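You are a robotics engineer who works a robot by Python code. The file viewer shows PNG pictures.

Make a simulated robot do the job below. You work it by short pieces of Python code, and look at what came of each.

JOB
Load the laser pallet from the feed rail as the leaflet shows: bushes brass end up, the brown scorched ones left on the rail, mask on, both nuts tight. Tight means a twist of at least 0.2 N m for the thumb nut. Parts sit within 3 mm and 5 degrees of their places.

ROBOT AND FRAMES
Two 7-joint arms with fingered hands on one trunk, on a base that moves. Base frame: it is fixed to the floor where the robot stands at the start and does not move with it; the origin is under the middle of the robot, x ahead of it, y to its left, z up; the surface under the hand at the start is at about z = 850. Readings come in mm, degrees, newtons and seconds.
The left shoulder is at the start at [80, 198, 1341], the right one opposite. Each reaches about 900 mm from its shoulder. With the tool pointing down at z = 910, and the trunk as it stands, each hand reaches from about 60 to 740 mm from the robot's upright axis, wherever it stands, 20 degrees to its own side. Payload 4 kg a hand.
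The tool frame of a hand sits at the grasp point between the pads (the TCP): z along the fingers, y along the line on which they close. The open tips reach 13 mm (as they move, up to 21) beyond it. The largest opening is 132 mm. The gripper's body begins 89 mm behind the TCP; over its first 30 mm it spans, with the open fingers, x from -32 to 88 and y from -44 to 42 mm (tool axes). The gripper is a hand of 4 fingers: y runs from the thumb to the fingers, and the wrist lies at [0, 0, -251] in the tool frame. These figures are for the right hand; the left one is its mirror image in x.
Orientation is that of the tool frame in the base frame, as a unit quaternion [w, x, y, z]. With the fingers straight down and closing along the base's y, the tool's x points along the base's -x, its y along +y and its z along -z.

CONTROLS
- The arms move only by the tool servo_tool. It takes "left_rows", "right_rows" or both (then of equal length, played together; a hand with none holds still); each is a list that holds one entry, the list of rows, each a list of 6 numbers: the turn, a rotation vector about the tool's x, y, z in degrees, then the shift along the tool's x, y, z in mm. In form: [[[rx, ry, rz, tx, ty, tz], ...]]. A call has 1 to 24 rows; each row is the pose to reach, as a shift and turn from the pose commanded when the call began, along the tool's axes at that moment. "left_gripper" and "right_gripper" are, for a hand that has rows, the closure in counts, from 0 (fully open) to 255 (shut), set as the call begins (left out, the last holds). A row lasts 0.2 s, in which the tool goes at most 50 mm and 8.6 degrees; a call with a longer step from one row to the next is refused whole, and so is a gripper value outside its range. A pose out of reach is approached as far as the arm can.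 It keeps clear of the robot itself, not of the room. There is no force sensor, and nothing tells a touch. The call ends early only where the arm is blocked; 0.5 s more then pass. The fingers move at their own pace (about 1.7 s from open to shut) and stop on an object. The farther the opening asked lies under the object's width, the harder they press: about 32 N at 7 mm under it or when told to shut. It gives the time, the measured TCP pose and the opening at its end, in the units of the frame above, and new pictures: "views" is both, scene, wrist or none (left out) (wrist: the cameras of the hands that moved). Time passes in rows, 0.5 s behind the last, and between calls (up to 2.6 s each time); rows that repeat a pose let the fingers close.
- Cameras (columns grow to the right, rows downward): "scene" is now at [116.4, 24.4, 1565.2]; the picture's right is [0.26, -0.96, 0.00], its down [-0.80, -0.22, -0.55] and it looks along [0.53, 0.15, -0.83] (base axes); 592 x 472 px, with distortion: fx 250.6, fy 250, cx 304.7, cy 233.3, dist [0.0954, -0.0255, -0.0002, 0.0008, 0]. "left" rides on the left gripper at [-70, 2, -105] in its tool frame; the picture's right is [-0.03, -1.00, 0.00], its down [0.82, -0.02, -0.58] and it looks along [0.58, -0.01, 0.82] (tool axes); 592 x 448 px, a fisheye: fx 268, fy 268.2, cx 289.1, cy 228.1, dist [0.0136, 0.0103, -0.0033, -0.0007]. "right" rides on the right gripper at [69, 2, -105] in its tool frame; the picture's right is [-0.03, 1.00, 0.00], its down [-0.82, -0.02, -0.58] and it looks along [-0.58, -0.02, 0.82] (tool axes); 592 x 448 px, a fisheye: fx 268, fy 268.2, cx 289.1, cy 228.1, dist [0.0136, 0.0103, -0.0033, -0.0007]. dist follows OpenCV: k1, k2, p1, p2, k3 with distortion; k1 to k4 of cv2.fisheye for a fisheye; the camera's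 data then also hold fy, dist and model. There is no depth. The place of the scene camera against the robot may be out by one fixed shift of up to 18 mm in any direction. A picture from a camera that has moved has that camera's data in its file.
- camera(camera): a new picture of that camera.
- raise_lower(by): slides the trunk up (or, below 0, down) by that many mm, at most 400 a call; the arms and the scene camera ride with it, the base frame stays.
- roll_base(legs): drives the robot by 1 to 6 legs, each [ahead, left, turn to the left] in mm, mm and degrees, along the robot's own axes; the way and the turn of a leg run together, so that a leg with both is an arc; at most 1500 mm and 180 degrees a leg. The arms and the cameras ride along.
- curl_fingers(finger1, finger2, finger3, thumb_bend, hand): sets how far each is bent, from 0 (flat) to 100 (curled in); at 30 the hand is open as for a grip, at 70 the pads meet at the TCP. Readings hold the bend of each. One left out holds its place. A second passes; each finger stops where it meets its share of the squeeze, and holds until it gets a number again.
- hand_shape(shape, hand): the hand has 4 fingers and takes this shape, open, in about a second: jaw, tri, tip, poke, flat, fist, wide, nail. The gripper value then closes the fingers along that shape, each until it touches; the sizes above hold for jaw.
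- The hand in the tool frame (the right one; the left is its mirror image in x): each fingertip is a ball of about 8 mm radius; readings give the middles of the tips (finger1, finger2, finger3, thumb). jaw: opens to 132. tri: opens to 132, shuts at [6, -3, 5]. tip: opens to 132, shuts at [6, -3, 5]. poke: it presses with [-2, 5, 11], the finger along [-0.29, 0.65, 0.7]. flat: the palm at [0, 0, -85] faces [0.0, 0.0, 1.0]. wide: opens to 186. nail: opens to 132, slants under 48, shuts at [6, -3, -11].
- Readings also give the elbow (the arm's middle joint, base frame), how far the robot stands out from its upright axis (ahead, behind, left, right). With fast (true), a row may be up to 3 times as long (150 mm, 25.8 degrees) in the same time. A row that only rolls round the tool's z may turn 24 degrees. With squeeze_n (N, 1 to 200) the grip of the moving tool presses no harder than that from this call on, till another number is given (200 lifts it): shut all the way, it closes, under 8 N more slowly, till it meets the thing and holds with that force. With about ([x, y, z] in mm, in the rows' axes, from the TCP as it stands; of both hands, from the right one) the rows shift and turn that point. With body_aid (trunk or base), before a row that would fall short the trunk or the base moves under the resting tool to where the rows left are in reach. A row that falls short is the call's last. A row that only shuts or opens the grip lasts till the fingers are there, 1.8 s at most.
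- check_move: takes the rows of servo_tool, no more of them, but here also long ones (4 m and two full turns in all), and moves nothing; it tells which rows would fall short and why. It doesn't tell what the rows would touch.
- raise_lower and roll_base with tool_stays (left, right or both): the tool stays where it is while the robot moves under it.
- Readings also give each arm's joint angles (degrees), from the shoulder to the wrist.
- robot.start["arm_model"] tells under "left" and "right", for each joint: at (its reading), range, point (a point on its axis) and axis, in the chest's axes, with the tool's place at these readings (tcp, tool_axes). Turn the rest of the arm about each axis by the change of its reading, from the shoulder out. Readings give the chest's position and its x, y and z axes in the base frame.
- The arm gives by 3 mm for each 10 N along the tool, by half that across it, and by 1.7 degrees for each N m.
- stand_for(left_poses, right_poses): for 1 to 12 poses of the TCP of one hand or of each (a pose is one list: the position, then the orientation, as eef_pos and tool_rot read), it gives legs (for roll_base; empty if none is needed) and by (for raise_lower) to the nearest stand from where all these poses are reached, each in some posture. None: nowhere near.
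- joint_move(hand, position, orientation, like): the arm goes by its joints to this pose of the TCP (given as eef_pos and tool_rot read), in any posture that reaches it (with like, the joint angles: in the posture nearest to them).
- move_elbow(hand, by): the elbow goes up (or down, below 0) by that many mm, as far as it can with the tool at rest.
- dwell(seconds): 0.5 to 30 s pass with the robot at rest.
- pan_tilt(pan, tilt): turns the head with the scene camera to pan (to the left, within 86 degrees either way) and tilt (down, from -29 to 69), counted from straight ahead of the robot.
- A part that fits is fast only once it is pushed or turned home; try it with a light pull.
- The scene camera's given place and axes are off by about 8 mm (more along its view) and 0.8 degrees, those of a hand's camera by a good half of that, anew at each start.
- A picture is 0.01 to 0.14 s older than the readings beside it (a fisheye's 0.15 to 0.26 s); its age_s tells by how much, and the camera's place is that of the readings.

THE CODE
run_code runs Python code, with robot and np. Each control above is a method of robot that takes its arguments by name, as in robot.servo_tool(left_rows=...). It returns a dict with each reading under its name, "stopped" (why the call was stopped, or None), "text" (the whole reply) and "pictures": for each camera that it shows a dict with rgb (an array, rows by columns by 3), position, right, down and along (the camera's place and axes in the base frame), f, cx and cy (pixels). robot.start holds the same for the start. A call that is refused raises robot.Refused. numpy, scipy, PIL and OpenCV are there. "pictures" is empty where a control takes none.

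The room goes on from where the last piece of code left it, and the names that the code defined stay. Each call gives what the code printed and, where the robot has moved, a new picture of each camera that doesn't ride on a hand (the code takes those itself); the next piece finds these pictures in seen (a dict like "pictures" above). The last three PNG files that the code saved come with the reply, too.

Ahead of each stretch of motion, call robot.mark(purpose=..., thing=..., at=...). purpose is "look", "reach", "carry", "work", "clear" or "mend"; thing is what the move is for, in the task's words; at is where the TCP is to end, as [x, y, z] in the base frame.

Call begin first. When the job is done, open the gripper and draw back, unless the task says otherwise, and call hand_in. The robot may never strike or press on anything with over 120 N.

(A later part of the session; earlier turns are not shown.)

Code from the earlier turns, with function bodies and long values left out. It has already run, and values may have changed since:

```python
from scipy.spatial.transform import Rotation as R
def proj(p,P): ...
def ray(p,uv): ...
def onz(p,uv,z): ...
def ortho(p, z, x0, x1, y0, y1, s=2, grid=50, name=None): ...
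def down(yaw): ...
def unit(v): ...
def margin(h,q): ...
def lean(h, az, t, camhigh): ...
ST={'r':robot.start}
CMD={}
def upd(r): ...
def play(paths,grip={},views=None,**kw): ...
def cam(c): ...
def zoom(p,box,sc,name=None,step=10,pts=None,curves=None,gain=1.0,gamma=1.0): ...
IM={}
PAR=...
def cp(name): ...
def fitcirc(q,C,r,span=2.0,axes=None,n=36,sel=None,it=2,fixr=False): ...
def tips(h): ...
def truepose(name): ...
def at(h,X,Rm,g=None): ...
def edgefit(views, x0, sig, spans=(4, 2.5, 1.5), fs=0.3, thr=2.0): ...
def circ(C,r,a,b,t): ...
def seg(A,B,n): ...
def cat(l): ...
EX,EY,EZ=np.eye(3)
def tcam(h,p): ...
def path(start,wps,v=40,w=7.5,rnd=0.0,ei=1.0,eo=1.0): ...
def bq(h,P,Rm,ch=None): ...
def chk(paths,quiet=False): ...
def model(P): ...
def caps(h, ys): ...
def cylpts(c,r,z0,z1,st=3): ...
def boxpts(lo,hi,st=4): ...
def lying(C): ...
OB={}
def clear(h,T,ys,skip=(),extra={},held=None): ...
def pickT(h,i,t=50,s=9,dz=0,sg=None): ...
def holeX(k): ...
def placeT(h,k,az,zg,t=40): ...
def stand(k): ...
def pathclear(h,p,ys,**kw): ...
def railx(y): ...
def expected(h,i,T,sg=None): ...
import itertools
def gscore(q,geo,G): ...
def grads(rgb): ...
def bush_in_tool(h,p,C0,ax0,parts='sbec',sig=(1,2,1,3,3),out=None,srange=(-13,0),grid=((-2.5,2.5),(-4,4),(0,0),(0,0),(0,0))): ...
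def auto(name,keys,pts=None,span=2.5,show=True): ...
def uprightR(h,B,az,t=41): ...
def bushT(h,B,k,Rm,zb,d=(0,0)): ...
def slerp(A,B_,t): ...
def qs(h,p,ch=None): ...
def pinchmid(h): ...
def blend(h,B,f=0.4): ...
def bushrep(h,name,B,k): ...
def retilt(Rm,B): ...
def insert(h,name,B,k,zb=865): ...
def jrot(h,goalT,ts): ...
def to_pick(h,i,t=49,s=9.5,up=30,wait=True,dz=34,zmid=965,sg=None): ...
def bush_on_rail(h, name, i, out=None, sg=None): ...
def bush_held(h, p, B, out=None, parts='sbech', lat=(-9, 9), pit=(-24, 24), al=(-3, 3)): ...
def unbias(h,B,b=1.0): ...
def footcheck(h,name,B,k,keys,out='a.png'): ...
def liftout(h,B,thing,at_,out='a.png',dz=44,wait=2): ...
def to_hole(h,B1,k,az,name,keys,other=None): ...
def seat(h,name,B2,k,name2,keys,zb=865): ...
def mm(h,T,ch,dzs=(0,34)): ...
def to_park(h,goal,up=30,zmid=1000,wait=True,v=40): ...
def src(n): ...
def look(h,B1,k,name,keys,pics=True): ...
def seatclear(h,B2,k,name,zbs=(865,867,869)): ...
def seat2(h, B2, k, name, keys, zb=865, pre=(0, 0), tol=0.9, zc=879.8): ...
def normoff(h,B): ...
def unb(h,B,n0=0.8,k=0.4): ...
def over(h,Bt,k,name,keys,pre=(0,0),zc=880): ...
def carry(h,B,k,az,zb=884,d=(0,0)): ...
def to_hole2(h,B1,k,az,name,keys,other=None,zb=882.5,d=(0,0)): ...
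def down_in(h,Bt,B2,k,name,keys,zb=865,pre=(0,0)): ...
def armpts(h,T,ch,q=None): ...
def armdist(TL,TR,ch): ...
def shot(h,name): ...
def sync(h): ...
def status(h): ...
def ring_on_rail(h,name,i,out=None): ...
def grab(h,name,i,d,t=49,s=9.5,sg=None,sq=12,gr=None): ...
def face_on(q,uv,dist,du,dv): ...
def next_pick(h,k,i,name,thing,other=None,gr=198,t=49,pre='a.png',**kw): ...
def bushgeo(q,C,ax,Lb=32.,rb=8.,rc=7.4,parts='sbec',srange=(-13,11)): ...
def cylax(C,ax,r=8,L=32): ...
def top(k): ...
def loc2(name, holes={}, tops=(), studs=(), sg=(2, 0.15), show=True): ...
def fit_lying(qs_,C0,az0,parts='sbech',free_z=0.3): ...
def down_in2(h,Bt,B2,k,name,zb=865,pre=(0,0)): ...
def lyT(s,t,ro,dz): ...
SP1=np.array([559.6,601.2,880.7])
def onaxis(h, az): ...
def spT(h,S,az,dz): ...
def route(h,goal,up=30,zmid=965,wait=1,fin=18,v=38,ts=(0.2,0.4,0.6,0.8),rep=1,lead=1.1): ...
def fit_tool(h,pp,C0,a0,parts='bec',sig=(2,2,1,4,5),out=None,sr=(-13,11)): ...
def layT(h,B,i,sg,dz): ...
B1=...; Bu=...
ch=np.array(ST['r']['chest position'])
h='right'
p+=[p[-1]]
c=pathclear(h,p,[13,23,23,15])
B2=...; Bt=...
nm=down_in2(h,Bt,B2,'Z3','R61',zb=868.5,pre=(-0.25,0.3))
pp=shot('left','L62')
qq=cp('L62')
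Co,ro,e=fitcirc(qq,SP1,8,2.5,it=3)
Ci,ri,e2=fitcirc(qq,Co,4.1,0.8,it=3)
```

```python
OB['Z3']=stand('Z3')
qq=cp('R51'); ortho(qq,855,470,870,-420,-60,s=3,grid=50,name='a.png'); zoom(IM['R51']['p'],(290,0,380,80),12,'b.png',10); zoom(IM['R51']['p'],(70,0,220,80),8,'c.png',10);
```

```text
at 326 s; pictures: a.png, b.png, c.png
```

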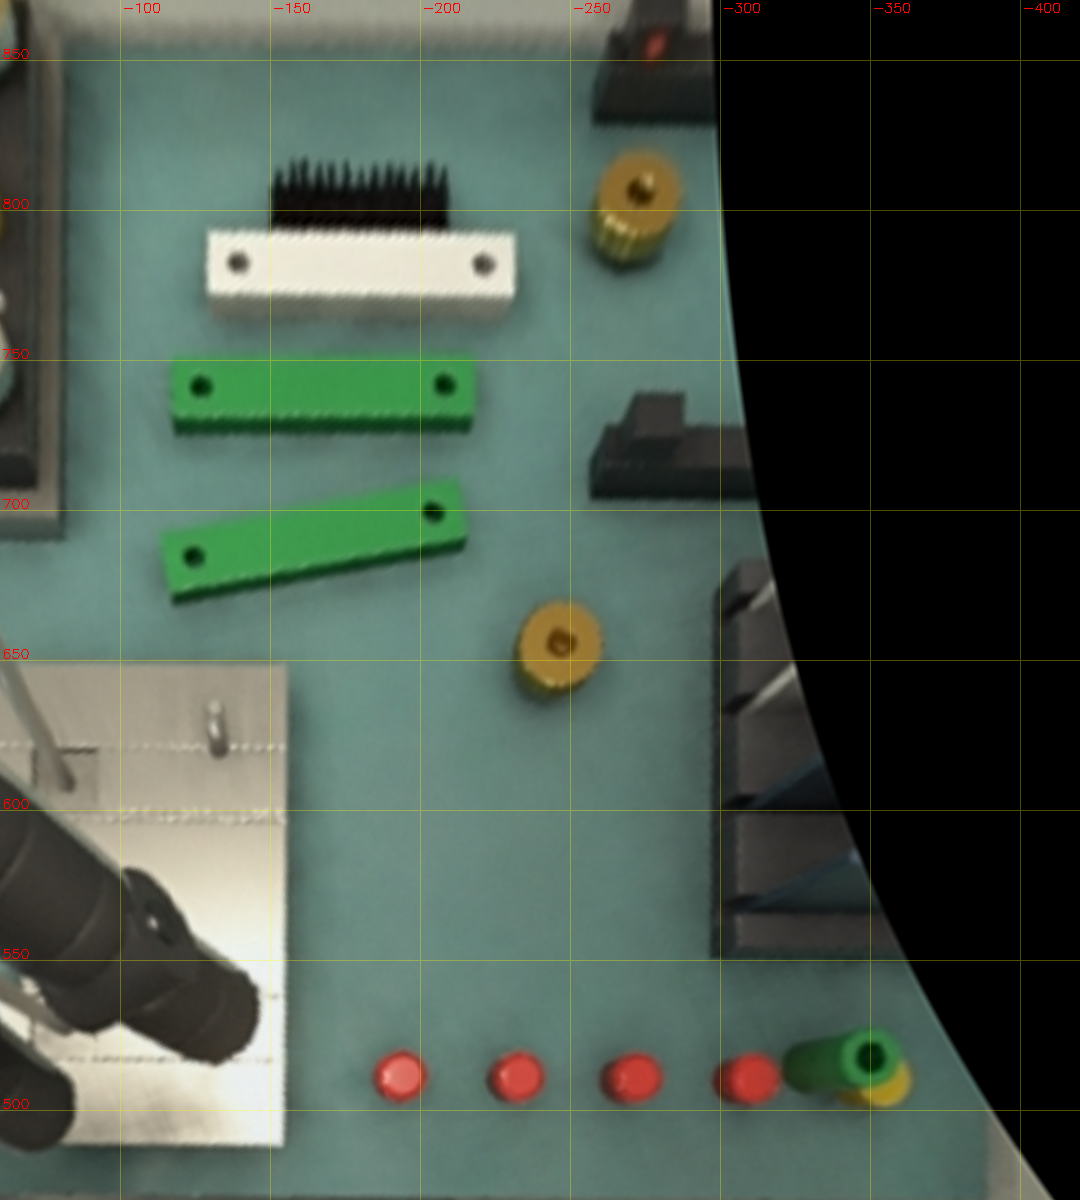

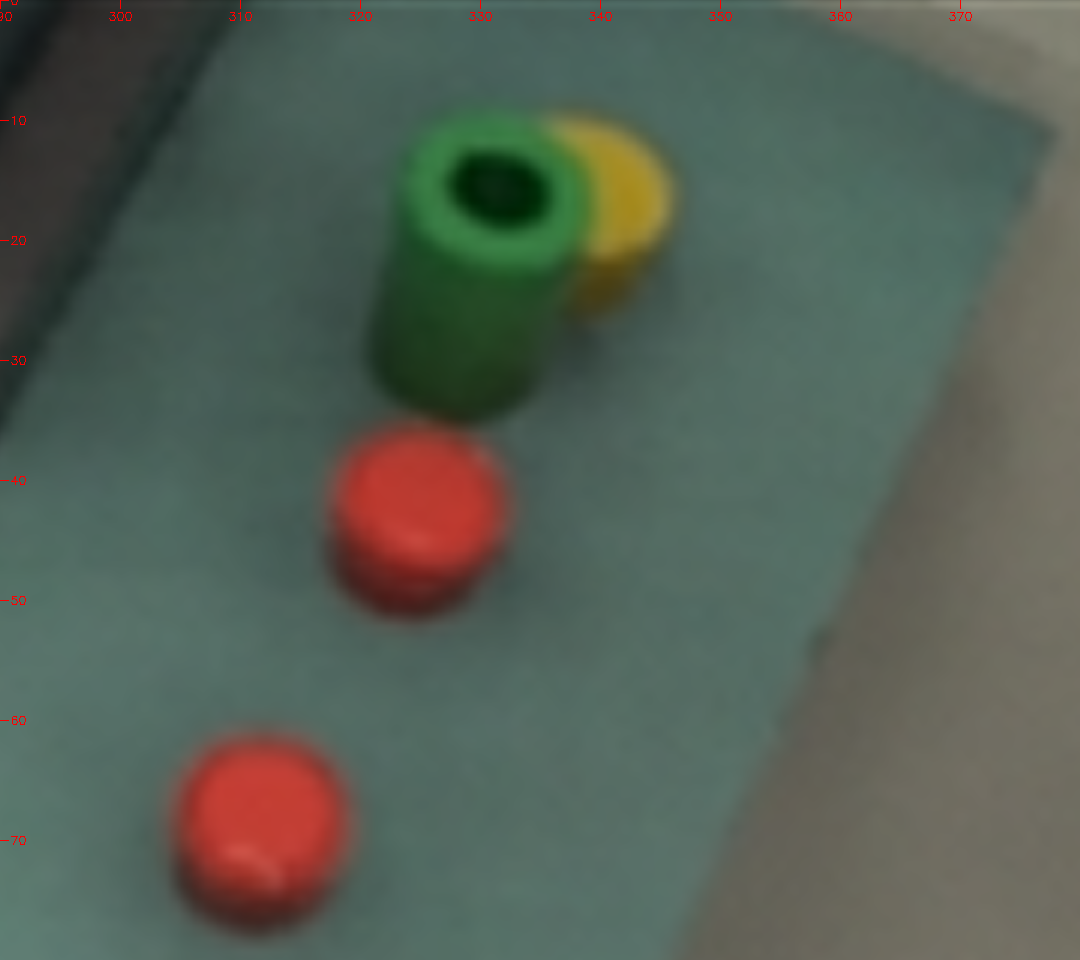

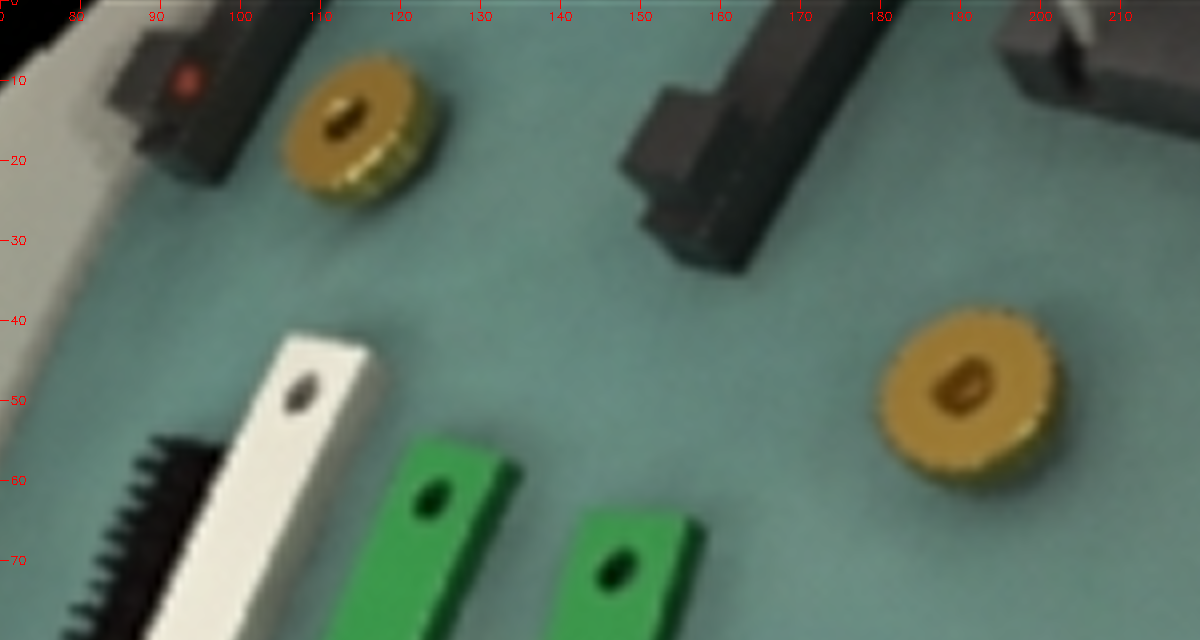

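```python
ch0=np.array(ST['r']['chest position']); SP2=np.array([513,-332,880.7]); TR=np.array([638.5,158.4,912.5]); TLs=np.array([640,364.3,912.5])
def mdown(h,P,ch,dzs=(0,60)):
    # margin of joints 1..6 with the tool straight down (best yaw)
    o=[]
    for dz in dzs:
        best=-1
        for yaw in (0,90,180,270):
            q=bq(h,np.array(P,float)+[0,0,dz],down(yaw),ch)
            if q is not None: best=max(best,int(margin(h,q)))
        o.append(best)
    return min(o)
for bx in (140,180):
  for by in (40,100,160,220):
    for dz in (0,-60):
      ch=np.array([bx+3,by,ch0[2]+dz])
      print(bx,by,dz,'R sp2',mm('right',spT('right',SP2,120,-5),ch,(0,90)),'tR',mm('right',spT('right',TR,190,-20),ch,(0,60)),'nutA',mdown('right',[650,-245,862],ch,(0,120)),'nutB',mdown('right',[797,-268,862],ch,(0,120)),'R tR,tL',mdown('right',TR,ch),mdown('right',TLs,ch),'R mask',mdown('right',[785,258,875],ch),'| L mask',mdown('left',[785,258,875],ch,(0,90)),mdown('left',[639,261,920],ch),'tL',mdown('left',TLs,ch))
```

```text
140 40 0 R sp2 29 tR 25 nutA 22 nutB -1 R tR,tL 22 -1 R mask -1 | L mask 10 29 tL 30
140 40 -60 R sp2 30 tR 31 nutA 17 nutB 14 R tR,tL 29 -1 R mask -1 | L mask 20 17 tL 21
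140 100 0 R sp2 23 tR 23 nutA 22 nutB -1 R tR,tL 27 -1 R mask -1 | L mask 10 29 tL 29
140 100 -60 R sp2 30 tR 28 nutA 22 nutB -1 R tR,tL 29 -1 R mask -1 | L mask 20 17 tL 18
140 160 0 R sp2 18 tR 20 nutA 20 nutB -1 R tR,tL 30 14 R mask -1 | L mask -1 29 tL 29
140 160 -60 R sp2 25 tR 27 nutA 23 nutB -1 R tR,tL 23 22 R mask -1 | L mask 17 17 tL 17
140 220 0 R sp2 15 tR 17 nutA 18 nutB -1 R tR,tL 30 20 R mask -1 | L mask -1 30 tL 29
140 220 -60 R sp2 21 tR 23 nutA 27 nutB -1 R tR,tL 22 30 R mask -1 | L mask 15 20 tL 17
180 40 0 R sp2 24 tR 28 nutA 24 nutB 12 R tR,tL 27 -1 R mask -1 | L mask 17 25 tL 29
180 40 -60 R sp2 24 tR 33 nutA 15 nutB 22 R tR,tL 29 -1 R mask -1 | L mask 25 13 tL 17
180 100 0 R sp2 21 tR 25 nutA 24 nutB 9 R tR,tL 30 -1 R mask -1 | L mask 17 25 tL 29
180 100 -60 R sp2 26 tR 32 nutA 17 nutB 18 R tR,tL 23 17 R mask -1 | L mask 24 13 tL 17
180 160 0 R sp2 16 tR 21 nutA 22 nutB -1 R tR,tL 29 18 R mask -1 | L mask 15 26 tL 28
180 160 -60 R sp2 23 tR 28 nutA 18 nutB 14 R tR,tL 18 27 R mask -1 | L mask 24 14 tL 16
180 220 0 R sp2 14 tR 18 nutA 20 nutB -1 R tR,tL 29 24 R mask -1 | L mask 14 29 tL 29
180 220 -60 R sp2 19 tR 24 nutA 23 nutB -1 R tR,tL 17 29 R mask 17 | L mask 22 17 tL 16
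at 326 s; pictures: none, as the robot has not moved
```

```python
ch=np.array(ST['r']['chest position']); SP1=Co.copy()
parkR=(np.array([455,45,1005.]),onaxis('right',120))
pr=to_park('right',parkR,up=30,zmid=985,v=40,wait=False)
CMD['left']=truepose('L62'); g=spT('left',SP1,365,-5.5)
pl=path(CMD['left'],[(g[0]+[0,0,14],g[1],11),g+(7,)],rnd=0.4,eo=1.6)
qs('right',pr); c1=pathclear('right',pr[1:],[20.5]*4); c2=pathclear('left',pl,[23]*4,skip=('spacer1',)); print(len(pr),len(pl))
if min(c1,c2)>1 and chk({'left':pl,'right':pr}):
    robot.mark(purpose='reach',thing='green spacer (left hand; the right draws back)',at=[float(v) for v in g[0]])
    play({'left':pl,'right':pr},squeeze_n=14)
    h='left'; pp=shot(h,'L63'); qq=cp('L63'); Co,ro,e=fitcirc(qq,SP1,8.4,2.0,it=3); T=truepose('L63'); print(Co,ro,T[1].T@(Co-T[0]),qq['position'],tips(h))
    zoom(pp,(220,120,360,260),7,'a.png',10,gamma=0.8)
```

```text
margins [47, 48, 47, 47, 44, 43, 42, 39, 39, 37, 36, 36, 33, 34, 33, 32, 32, 31, 29, 27, 25, 25, 26, 26] q5 [102, 101, 102, 104, 106, 111, 118, 123] q7 [124, 104, 72, 40, 7, -24, -55, -89]
least clearance (15.3, 'Z3', 'f12') row 0 of 23
least clearance (4.4, 'table', 'f22') row 5 of 6
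24 6
24 rows: every row is in reach
left t 330.8 P [578.7 600.5 873.4] err [ 1.3 -1.5  0.5] rot err [ 0.2  0.1 -0.3] gap 29.8 q [ -1.8   8.3  32.2  46.2 126.1 145.   39.5] stopped None
right t 330.8 P [ 457.4   42.2 1008. ] err [ 2.4 -2.8  3. ] rot err [0.1 0.1 0.2] gap 25.2 q [  29.2  -39.    38.8  118.2  127.3  120.2 -104.4] stopped None
[559.1 600.3 880.7] 8.416624886080116 [-20.4  -0.1   0.9] [559.1 599.9 992.8] [[-17.5  23.4   4.4]
 [ 19.   23.    4.5]
 [ 18.1 -22.7   5.4]
 [-19.  -23.    5.2]]
at 331 s; pictures: scene, a.png
```

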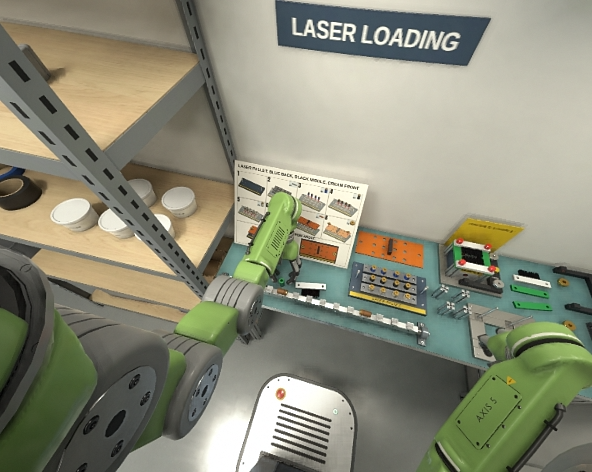

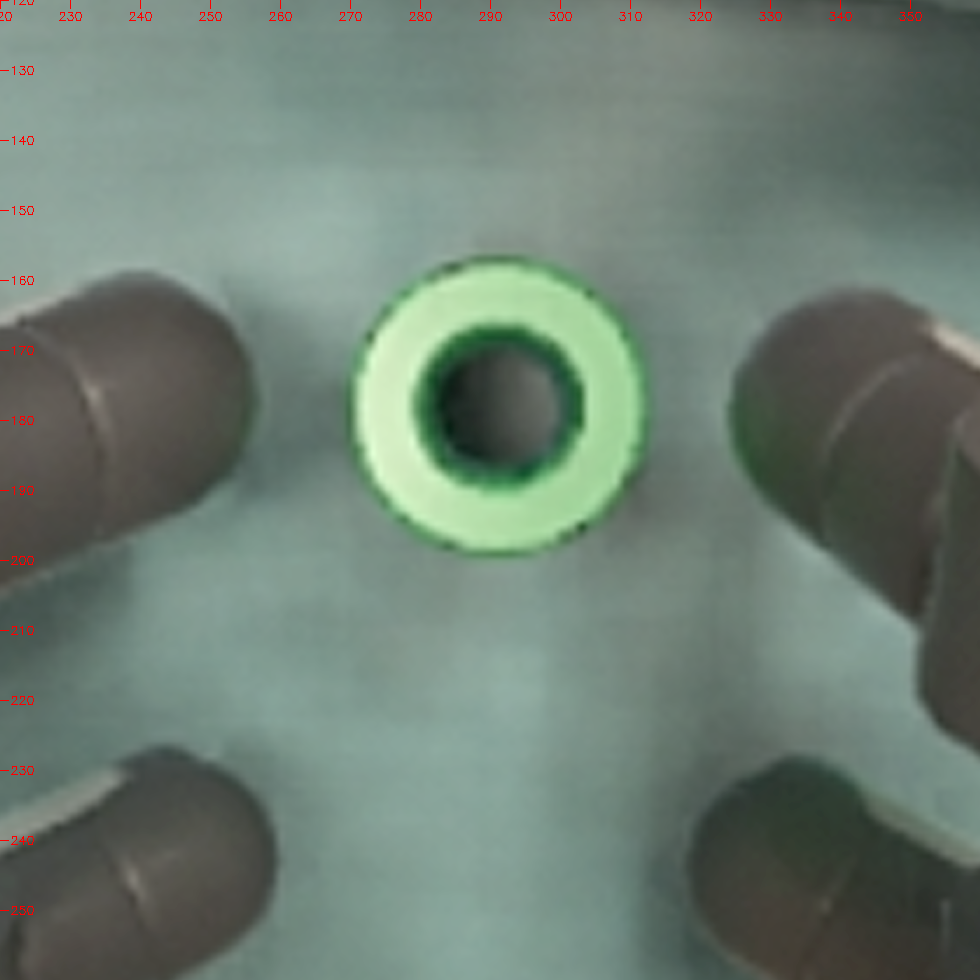

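```python
h='left'; CMD[h]=truepose('L63')
r=upd(robot.curl_fingers(finger1=70,thumb_bend=65,hand=h)); print(tips(h)[[0,3]].tolist(),r[h+'_bend'],r[h+'_finger_gap'])
OB['spacer1_']=OB.pop('spacer1'); del OB['spacer1_']
if 12<r[h+'_finger_gap']<18.3:
    robot.mark(purpose='carry',thing='green spacer onto the left stud',at=[640.,364.,900.])
    P0,R0=CMD[h]; p=[CMD[h]]*2+path(CMD[h],[(P0+[0,0,8],R0,7),(P0+[0,0,50],R0,24)],rnd=0.4,eo=1)
    r=play({h:p}); print(tips(h)[[0,3]].tolist(),r[h+'_finger_gap'])
    pp=shot(h,'L64'); zoom(pp,(255,145,325,215),14,'a.png',10,gamma=0.8)
```

```text
[[-17.9, 12.8, 6.9], [-18.2, -18.4, 6.0]] [66.0, 61.0, 61.0, 65.0] 15.6
left t 334.0 P [577.9 602.4 922.4] err [ 0.   0.7 -0.5] rot err [-0.1  0.2  0.2] gap 15.1 q [ -1.7   1.5  49.1  40.3 117.6 155.5  31.1] stopped None
[[-17.6, 11.0, 7.0], [-19.0, -18.0, 4.9]] 15.1
at 334 s; pictures: scene, a.png
```

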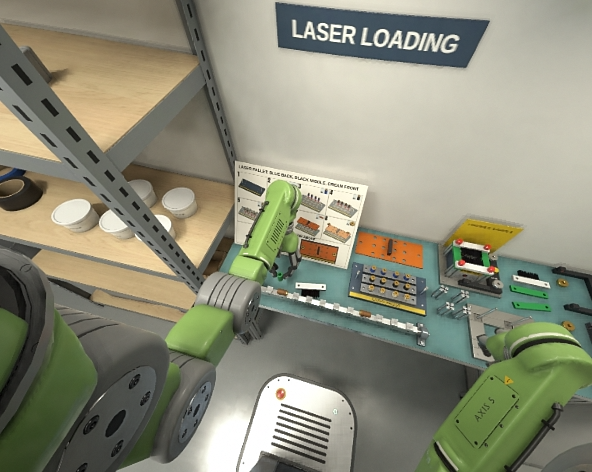

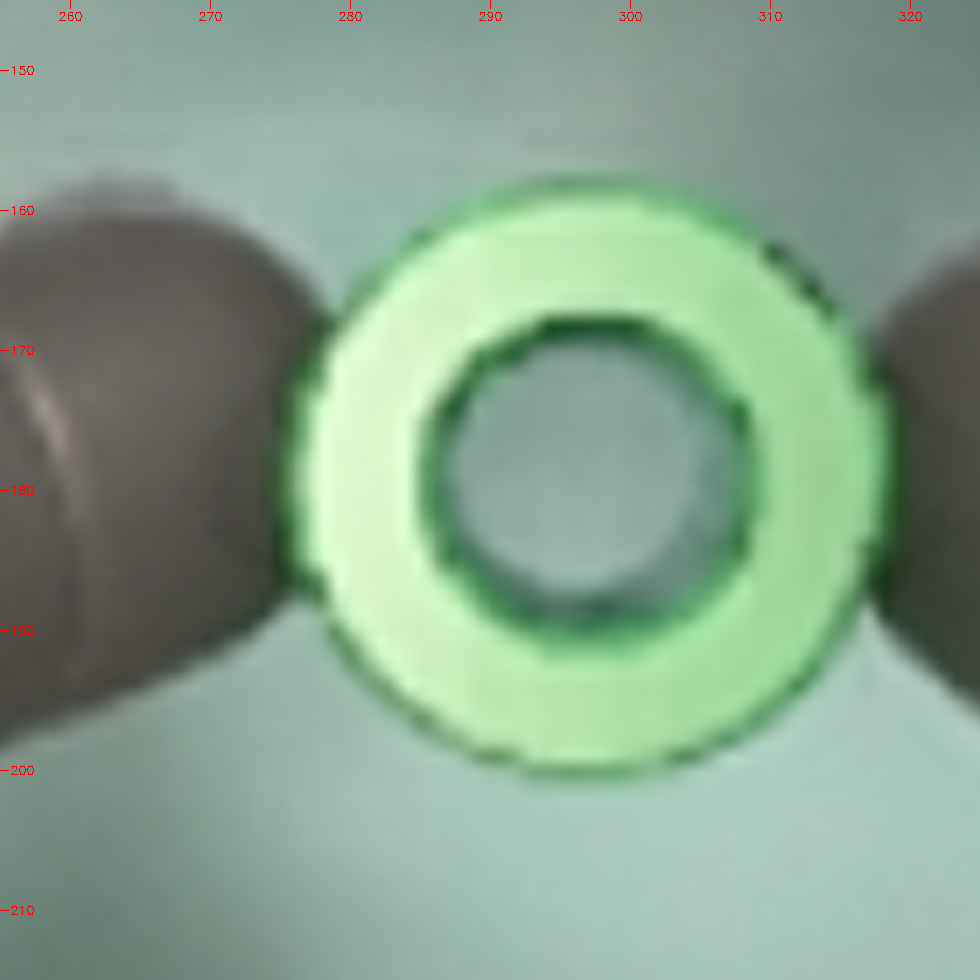

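```python
def rayt(q,uv): return unit(np.array(ray(q,np.array(uv,float))).reshape(-1,3)[-1])
def spacer_in_tool(h,pp,ut,uf,d):
    q=tcam(h,pp); a=q['position']+rayt(q,ut)*d; b=q['position']+rayt(q,uf)*(d+32); return (a+b)/2,unit(a-b)
def onstud(h,B,S,Rm,zb,d=(0,0)): return (np.array([S[0]+d[0],S[1]+d[1],zb+16])-Rm@B[0],Rm)
Bs=spacer_in_tool(h,pp,(297.2,179.3),(296.2,178.2),112.1); print(Bs)
Rm=retilt(onaxis(h,152),Bs); g=onstud(h,Bs,TLs,Rm,919)
print([ (zb,clear(h,onstud(h,Bs,TLs,Rm,zb),[11,23,23,18],skip=('tL',)),clear(h,onstud(h,Bs,TLs,Rm,zb),[24]*4,skip=('tL',)),mm(h,onstud(h,Bs,TLs,Rm,zb),ch,(0,))) for zb in (919,875,868,865)])
p=route(h,g,up=0,wait=0,zmid=(955,965,968,965),fin=8,v=30,rep=2,lead=1.15); qs(h,p); c=pathclear(h,p,[11,23,23,18]); print([int((T[0]+T[1]@(Bs[0]-16*Bs[1]))[2]) for T in p],min(armdist(T,CMD['right'],ch) for T in p))
if c>2 and chk({h:p},True):
    r=play({h:p}); print(tips(h)[[0,3]].tolist()); pp=shot(h,'L65'); qq=cp('L65'); zoom(pp,(255,145,335,215),12,'a.png',10,gamma=0.8,pts=proj(qq,[TLs])); zoom(pp,(130,20,450,300),3.5,'b.png',20,gamma=0.8)
```

```text
(array([-13.5,  -3. ,  15.2]), array([-0.4,  0. , -0.9]))
[(919, (44.5, 'Z4', 'f32'), (43.9, 'Z4', 'f32'), 19), (875, (10.9, 'stripZ', 'f32'), (10.2, 'stripZ', 'f32'), 16), (868, (6.8, 'stripZ', 'f32'), (6.2, 'stripZ', 'f32'), 14), (865, (5.1, 'stripZ', 'f32'), (4.5, 'stripZ', 'f32'), 14)]
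margins [20, 20, 22, 21, 24, 22, 25, 23, 26, 24, 28, 28, 28, 32, 32, 33, 32, 34, 32, 34, 32, 30, 29, 27, 25, 23, 19, 19, 19, 19, 19] q5 [129, 127, 129, 130, 128, 130, 127, 133, 138, 144, 144] q7 [39, 19, 4, -12, -32, -50, -72, -88, -107, -116, -116]
least clearance (27.1, 'tL', 'th2') row 28 of 31
[901, 907, 913, 919, 924, 929, 932, 934, 936, 938, 940, 941, 941, 942, 943, 943, 943, 943, 942, 941, 940, 939, 936, 934, 931, 928, 924, 919, 919, 919, 919] 305
left t 341.3 P [625.6 376.5 942.7] err [ 0.7  1.  -0.7] rot err [-0.2  0.1  0.2] gap 9.6 q [ -33.6  -22.6   61.8   58.7  150.5   88.  -109.5] stopped None
[[-18.1, 7.9, 4.8], [-18.6, -16.1, 4.6]]
at 341 s; pictures: scene, a.png, b.png
```

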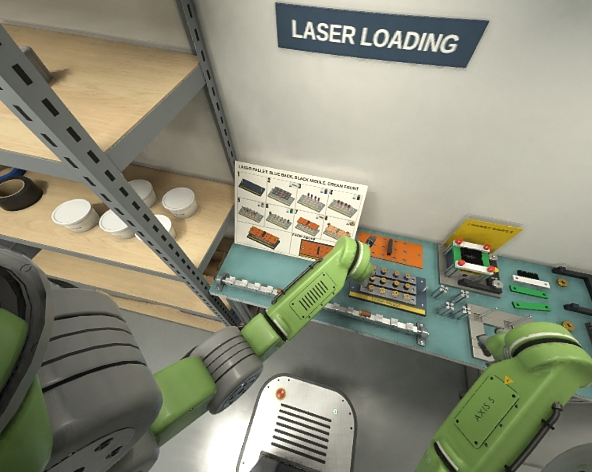

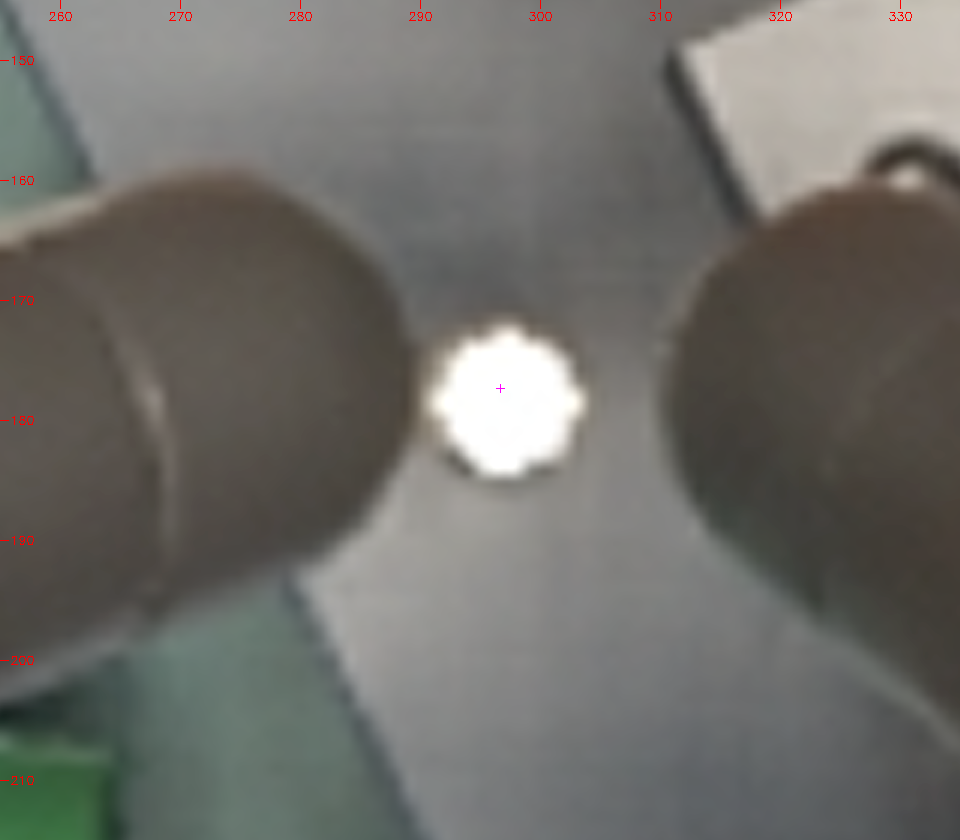

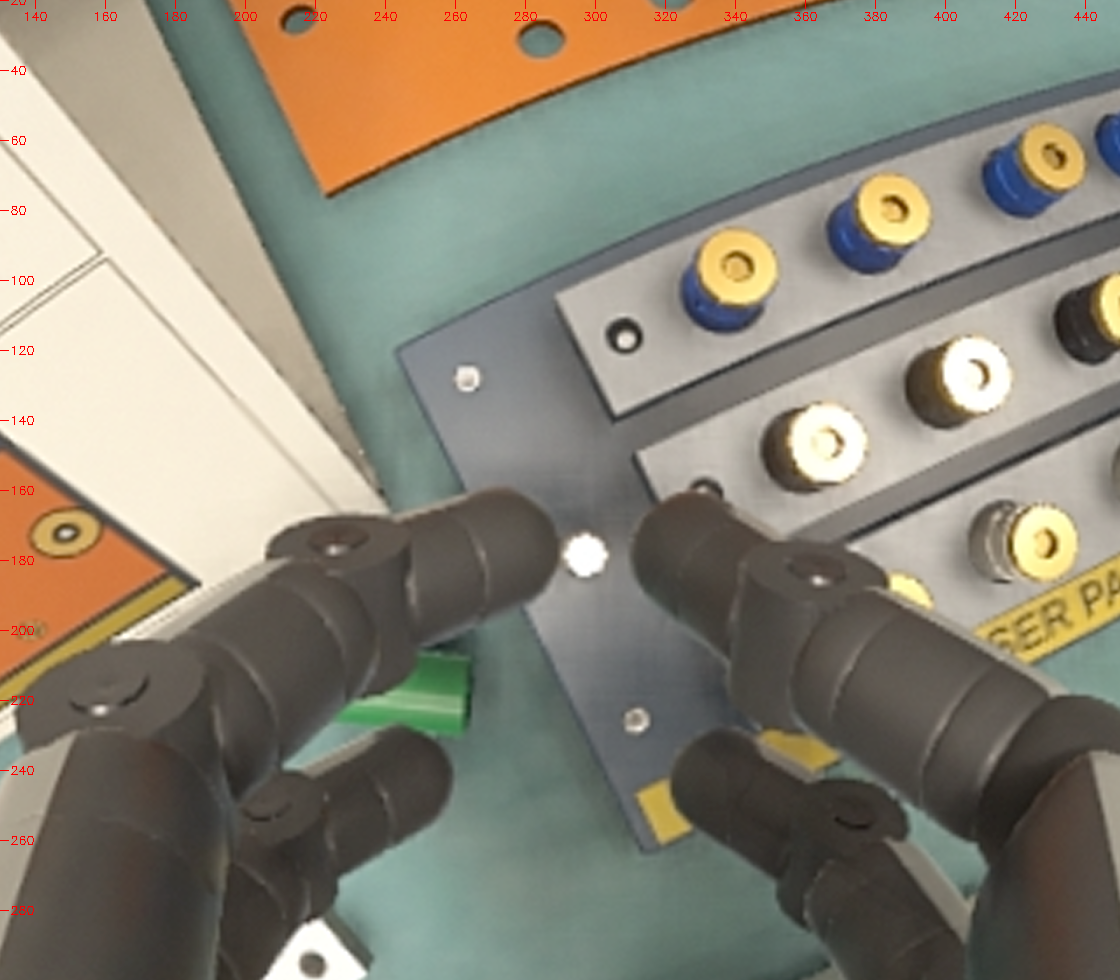

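```python
pp=shot('left','L66'); loc2('L66',{'X5':None},('X4','X3','Y4','Y3','Z3')); qq=cp('L66')
zoom(pp,(190,170,310,270),9,'a.png',10,gamma=0.8); ortho(qq,858,520,720,340,560,s=5,grid=20,name='b.png')
sc=robot.camera(camera='scene')['pictures']['scene']; zoom(sc,(290,230,390,310),10,'c.png',10);
```

```text
[('X5', [0.6, -0.1], 0.16), ('tX4', [0.2, -0.3], 0.18), ('tX3', [-0.2, 0.7], 0.18), ('tY4', [-0.8, 1.1], 0.22), ('tY3', [-0.2, 0.8], 0.16), ('tZ3', [-0.1, -0.1], 0.19)]
loc L66 [0.32, -0.25, 0.24, -0.01, 0.03, 0.1] rms 0.97
at 341 s; pictures: a.png, b.png, c.png
```

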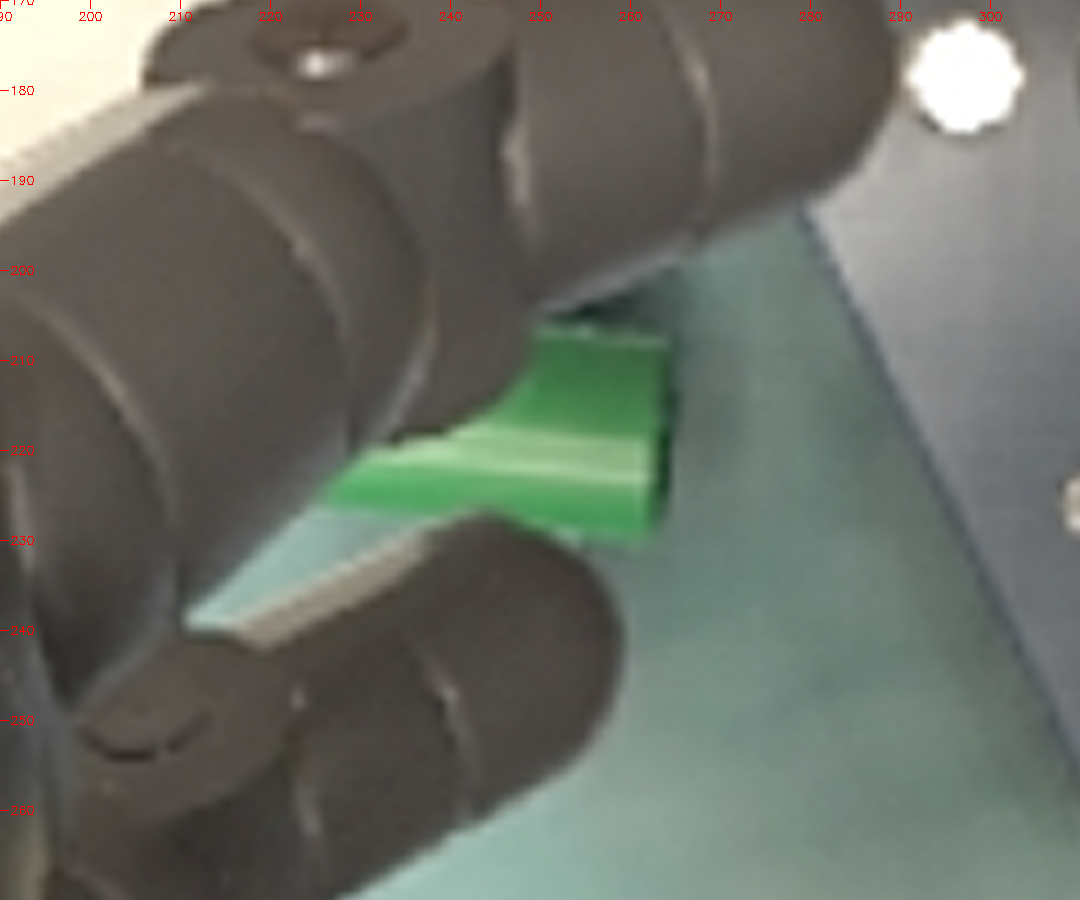

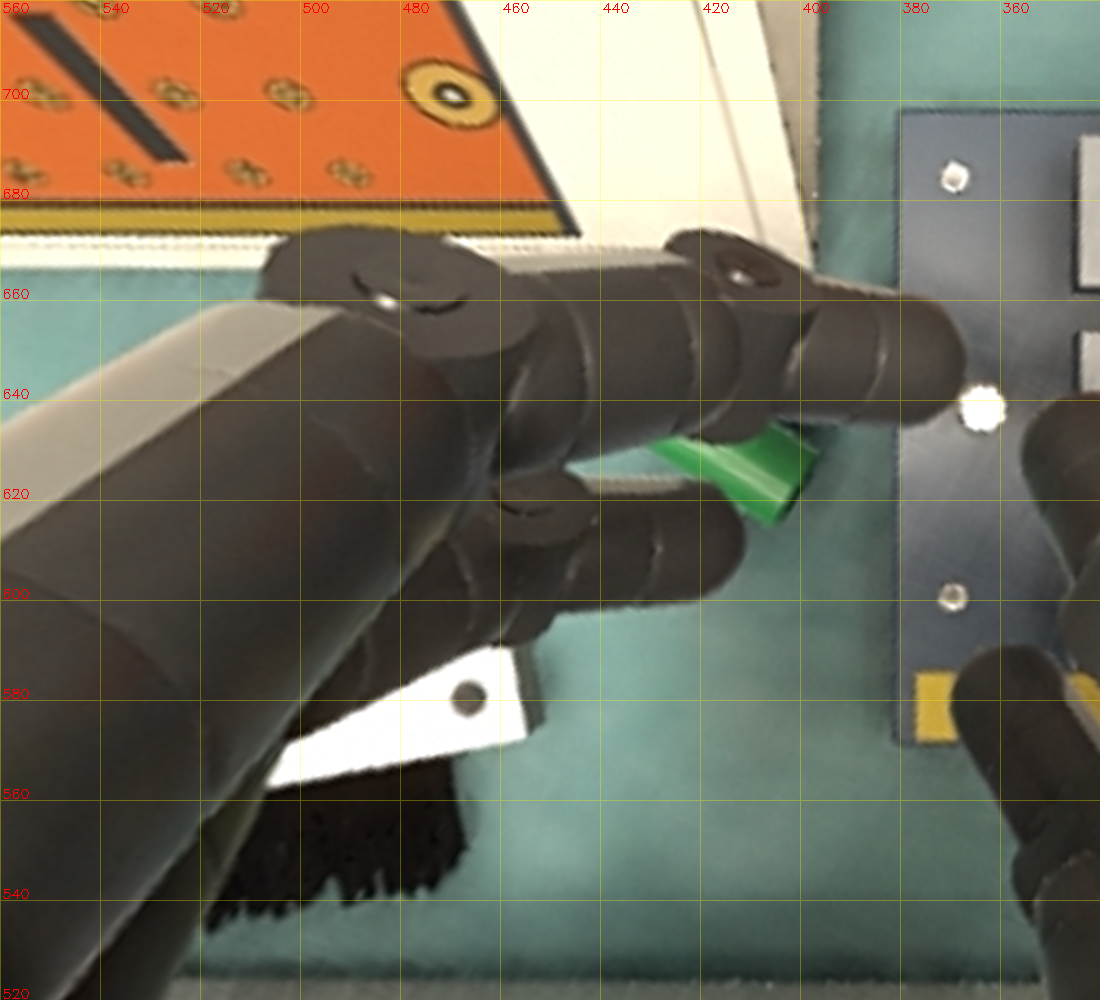

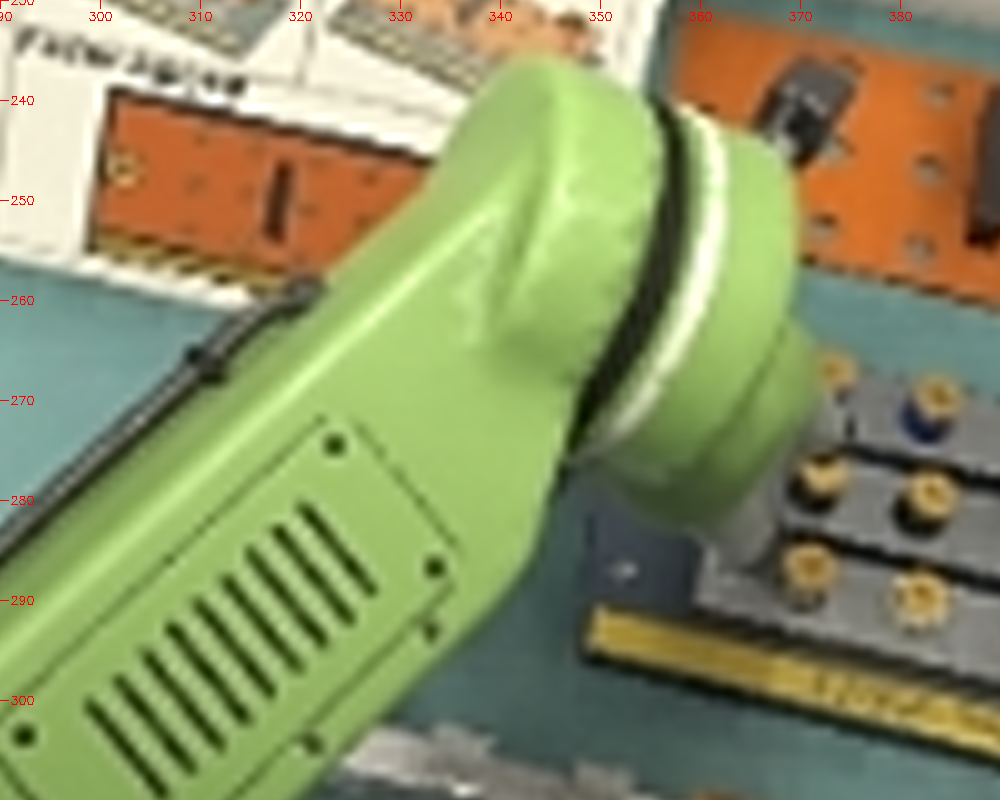

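```python
OB['leaflet']=np.array([[667.5+0.445*(z-849),y,z] for z in np.arange(849,1150,4.) for y in np.arange(395,820,4.)])
LS=(np.array([631.2,414.4,857.7]),57.)
def e2eT(h,LS,dz,sh=1.0,t=0):
    a=np.radians(LS[1]); return at(h,LS[0]+[sh*np.cos(a),sh*np.sin(a),dz],lean(h,LS[1]+90,t,True),g=[-18,0,5])
T=e2eT(h,LS,0.8); print(clear(h,T,[28]*4,skip=('table',)),clear(h,T,[28]*4,skip=('table','pallet')),bq(h,*T,ch),OB['pallet'].max(0))
CMD[h]=truepose('L66'); g=e2eT(h,LS,32); P0,R0=CMD[h]
p=path(CMD[h],[((P0+g[0])/2+[0,8,14],slerp(R0,g[1],0.6)),(g[0]+[0,0,10],g[1],14),g+(8,)],v=16,w=7,rnd=0.7,eo=1.8); p+=[p[-1]]*2
qs(h,p); c=pathclear(h,p,[28]*4)
if c>3 and chk({h:p},True):
    robot.mark(purpose='mend',thing='dropped green spacer',at=[float(v) for v in T[0]])
    play({h:p},grip={h:178}); print(tips(h)); pp=shot(h,'L67'); zoom(pp,(170,40,430,280),4.5,'a.png',20,gamma=0.8)
```

```text
(-1.6, 'pallet', 'th2') (8.0, 'leaflet', 'cam') [ -27.3   11.1   16.4   66.6  141.8  115.4 -134. ] [697.  381.  862.8]
margins [20, 23, 24, 28, 28, 27, 27, 27, 27, 27] q5 [143, 135, 136, 136] q7 [-120, -138, -139, -139]
least clearance (14.6, 'tL', 'th2') row 2 of 10
left t 343.4 P [618.6 425.8 894.9] err [2.  0.8 0.2] rot err [-0.1 -0.2 -0.1] gap 39.9 q [ -26.9   -4.8   57.9   35.8  145.6  107.4 -130. ] stopped None
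[[-17.5  28.    5.4]
 [ 18.1  27.8   4.7]
 [ 18.2 -27.7   4.3]
 [-19.  -27.5   4.5]]
at 343 s; pictures: scene, a.png
```

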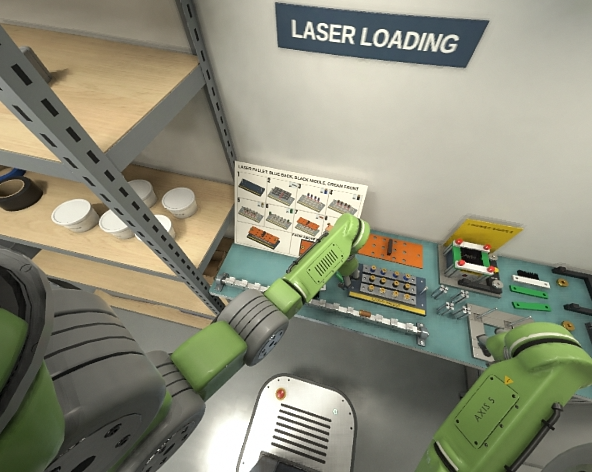

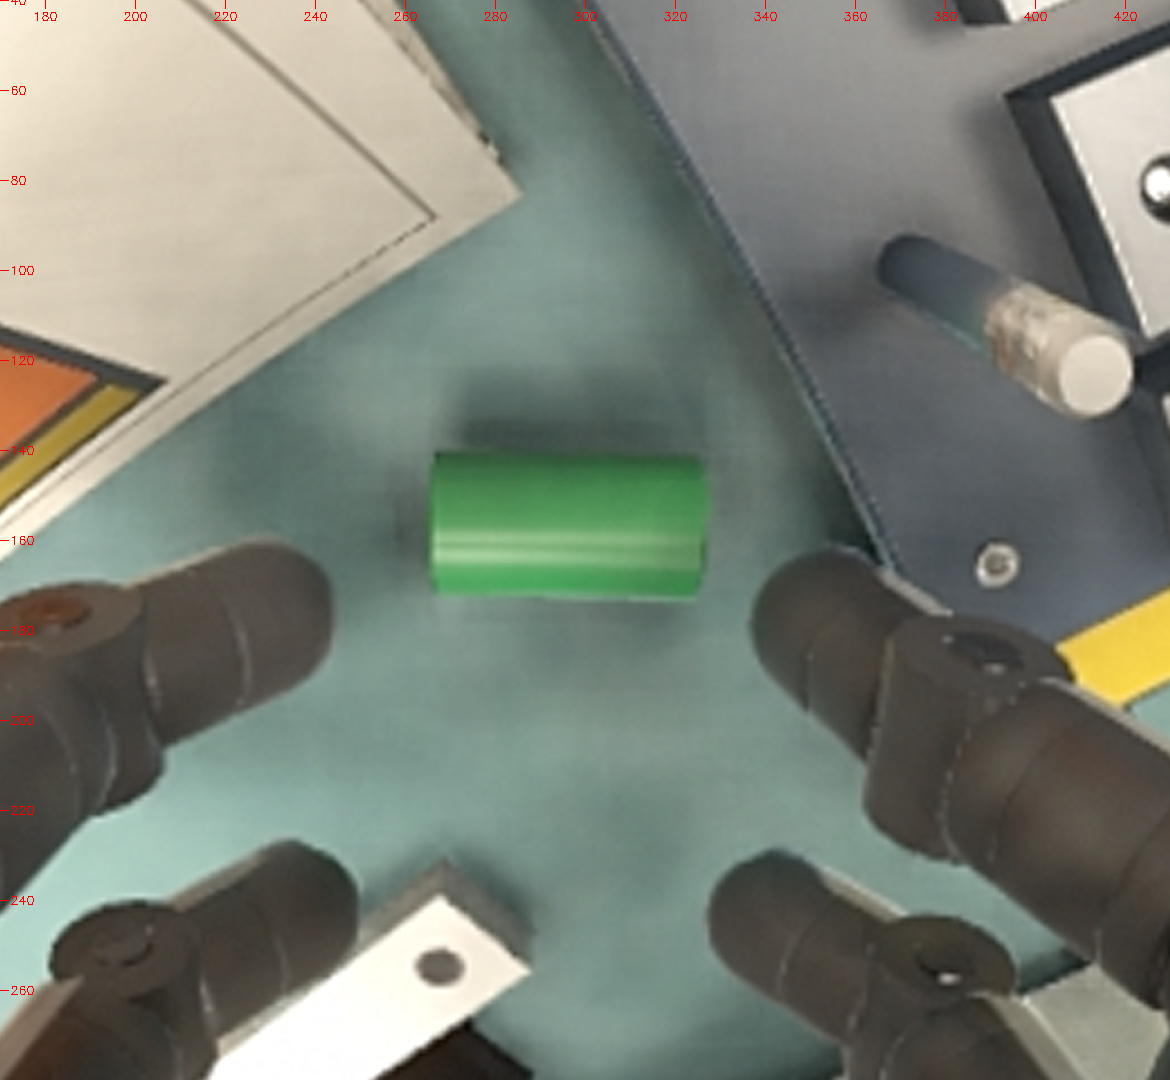

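```python
qq=cp('L67'); T=truepose('L67'); print(T[0]-CMD[h][0])
def tube(q,C,ax,r=9.,L=32.):
    v=q['position']-C; vp=v-ax*(v@ax); D=np.linalg.norm(vp); e1=vp/D; e2=np.cross(ax,e1); th=np.arccos(r/D); o=[]
    for sg in (1,-1):
        n=e1*np.cos(th)+sg*e2*np.sin(th); o.append(seg(C-ax*13+n*r,C+ax*13+n*r,12)); o.append(circ(C+sg*ax*(L/2-.2),r-.3,e1,e2,np.linspace(-60,60,9)))
    return cat(o)
def azv(a): return np.array([np.cos(np.radians(a)),np.sin(np.radians(a)),0])
fn=lambda x:tube(qq,LS[0]+[x[0],x[1],0],azv(LS[1]+x[2]),9+x[3],32+x[4]); G=grads(pp['rgb'])
x0=np.array(max(itertools.product(np.arange(-5,5.1,.7),np.arange(-5,5.1,.7),[-3,0,3],[0],[0]),key=lambda x:gscore(qq,fn(np.array(x)),G)))
x,info=edgefit([(qq,fn)],x0,(3,3,4,.5,1),spans=(2,1.3)); print(x.round(2),info)
print([onz(qq,uv,862.8)[0].round(1).tolist() for uv in ((330,92),(352,132),(368,163))],onz(qq,(413.3,123.3),912.5),onz(qq,(285.5,83.3),849))
zoom(pp,(240,110,380,200),8,'a.png',10,gamma=0.8,pts=proj(qq,fn(x)[0]))
LS=(LS[0]+[x[0],x[1],0],LS[1]+x[2]); print(LS)
for sh in (1,2,3):
    for dz in (1,2,3): print(sh,dz,clear(h,e2eT(h,LS,dz,sh),[27.7]*4,skip=('table',)),end=' | ')
```

```text
[1.5 1.  0.1]
[-0.8  0.1  0.7 -0.1 -0.5] {'n': 39, 'N': 42, 'med': 0.24, 'inl': 0.72, 'sd': [0.06, 0.06, 0.43, 0.06, 0.13]}
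[[652.9, 381.9, 862.8], [629.4, 381.9, 862.8], [609.5, 381.7, 862.8]] [[639.7 365.  912.5]] [[666.5 398.8 849. ]]
(array([630.4, 414.5, 857.7]), 57.648029735048304)
1 1 (-1.4, 'pallet', 'th2') | 1 2 (-0.8, 'pallet', 'th2') | 1 3 (-0.2, 'pallet', 'th2') | 2 1 (-0.7, 'pallet', 'th2') | 2 2 (-0.1, 'pallet', 'th2') | 2 3 (0.5, 'pallet', 'th2') | 3 1 (0.0, 'pallet', 'th2') | 3 2 (0.6, 'pallet', 'th2') | 3 3 (1.2, 'pallet', 'th2') |
at 343 s; pictures: a.png
```

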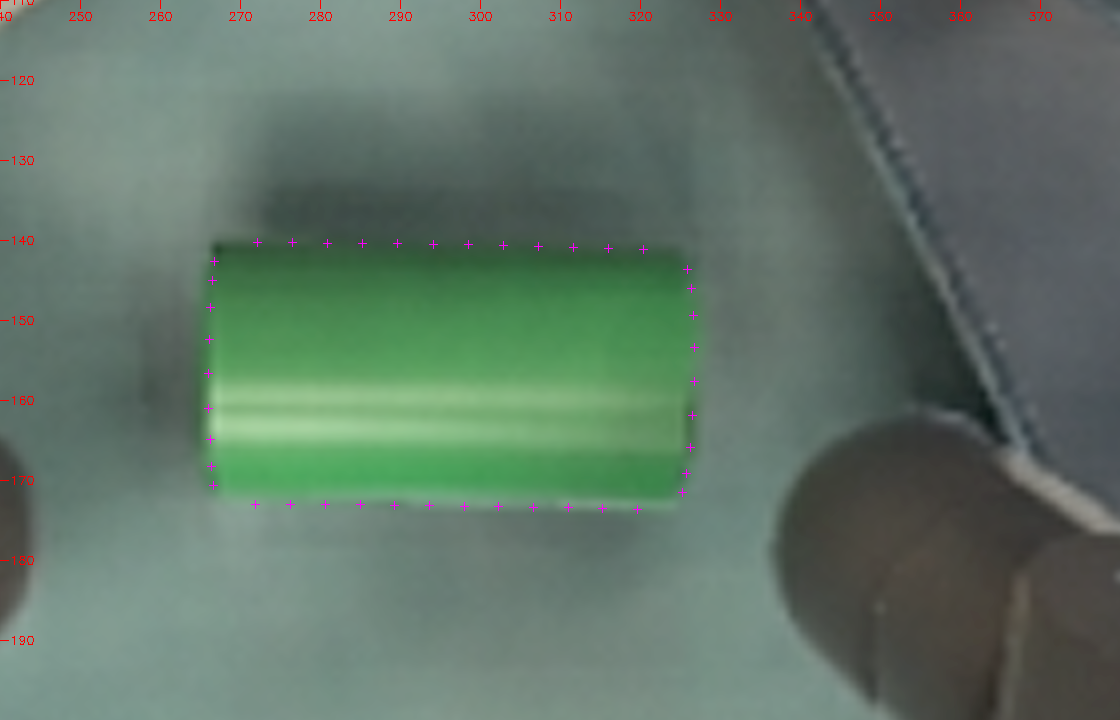

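```python
CMD[h]=truepose('L67')
a=azv(LS[1]); Rm=R.from_rotvec(np.cross(EZ,a)*np.radians(3)).as_matrix()@lean(h,LS[1]+90,0,True)
g=at(h,LS[0]+a*2.2+[0,0,2.0],Rm,g=[-18.2,0,5]); print([(g[0]+Rm@t).round(1).tolist() for t in tips(h)],clear(h,g,[27.7]*4,skip=('table',)),clear(h,g,[27.7]*4,skip=('table','pallet')))
p=path(CMD[h],[(g[0]+[0,0,15],Rm,9),g+(6,)],rnd=0.4,eo=1.6); p+=[p[-1]]
play({h:p},squeeze_n=14); print(tips(h)[[0,3]].tolist()); pp=cam(h); zoom(pp,(220,120,380,230),6,'b.png',10,gamma=0.8)
r=upd(robot.curl_fingers(finger1=66,thumb_bend=63,hand=h)); print(tips(h)[[0,3]].tolist(),r[h+'_bend'],r[h+'_finger_gap'])
pp=cam(h); zoom(pp,(220,120,380,230),6,'c.png',10,gamma=0.8)
if 22<r[h+'_finger_gap']<32:
    P0,R0=CMD[h]; p=[CMD[h]]*2+path(CMD[h],[(P0+[0,2,8],R0,7),(P0+[0,8,50],R0,22)],rnd=0.4,eo=1)
    r=play({h:p}); print(tips(h)[[0,3]].tolist(),r[h+'_finger_gap'])
    pp=shot(h,'L68'); zoom(pp,(220,120,380,230),7,'a.png',10,gamma=0.8)
```

```text
[[645.9, 440.3, 857.8], [615.8, 459.2, 858.5], [586.1, 412.5, 861.8], [617.6, 392.7, 861.6]] (1.5, 'pallet', 'th2') (5.7, 'leaflet', 'cam')
left t 345.0 P [615.2 425.6 866.3] err [-1.2 -0.7  1.6] rot err [ 0.5 -0.2  0.1] gap 39.9 q [ -25.7   -1.7   52.1   34.3  150.7  102.5 -128.4] stopped None
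[[-17.5, 28.0, 5.4], [-19.0, -27.5, 4.5]]
[[-17.7, 24.5, 6.0], [-18.2, -18.3, 5.2]] [59.0, 58.0, 58.0, 63.0] 28.8
left t 348.3 P [616.  435.6 913.8] err [-0.4  1.3 -0.9] rot err [0.1 0.2 0.1] gap 30.2 q [ -24.2   -6.7   61.4   36.7  146.2  112.3 -134.3] stopped None
[[-17.8, 23.8, 7.4], [-18.2, -21.0, 5.7]] 30.2
at 348 s; pictures: scene, b.png, c.png, a.png
```

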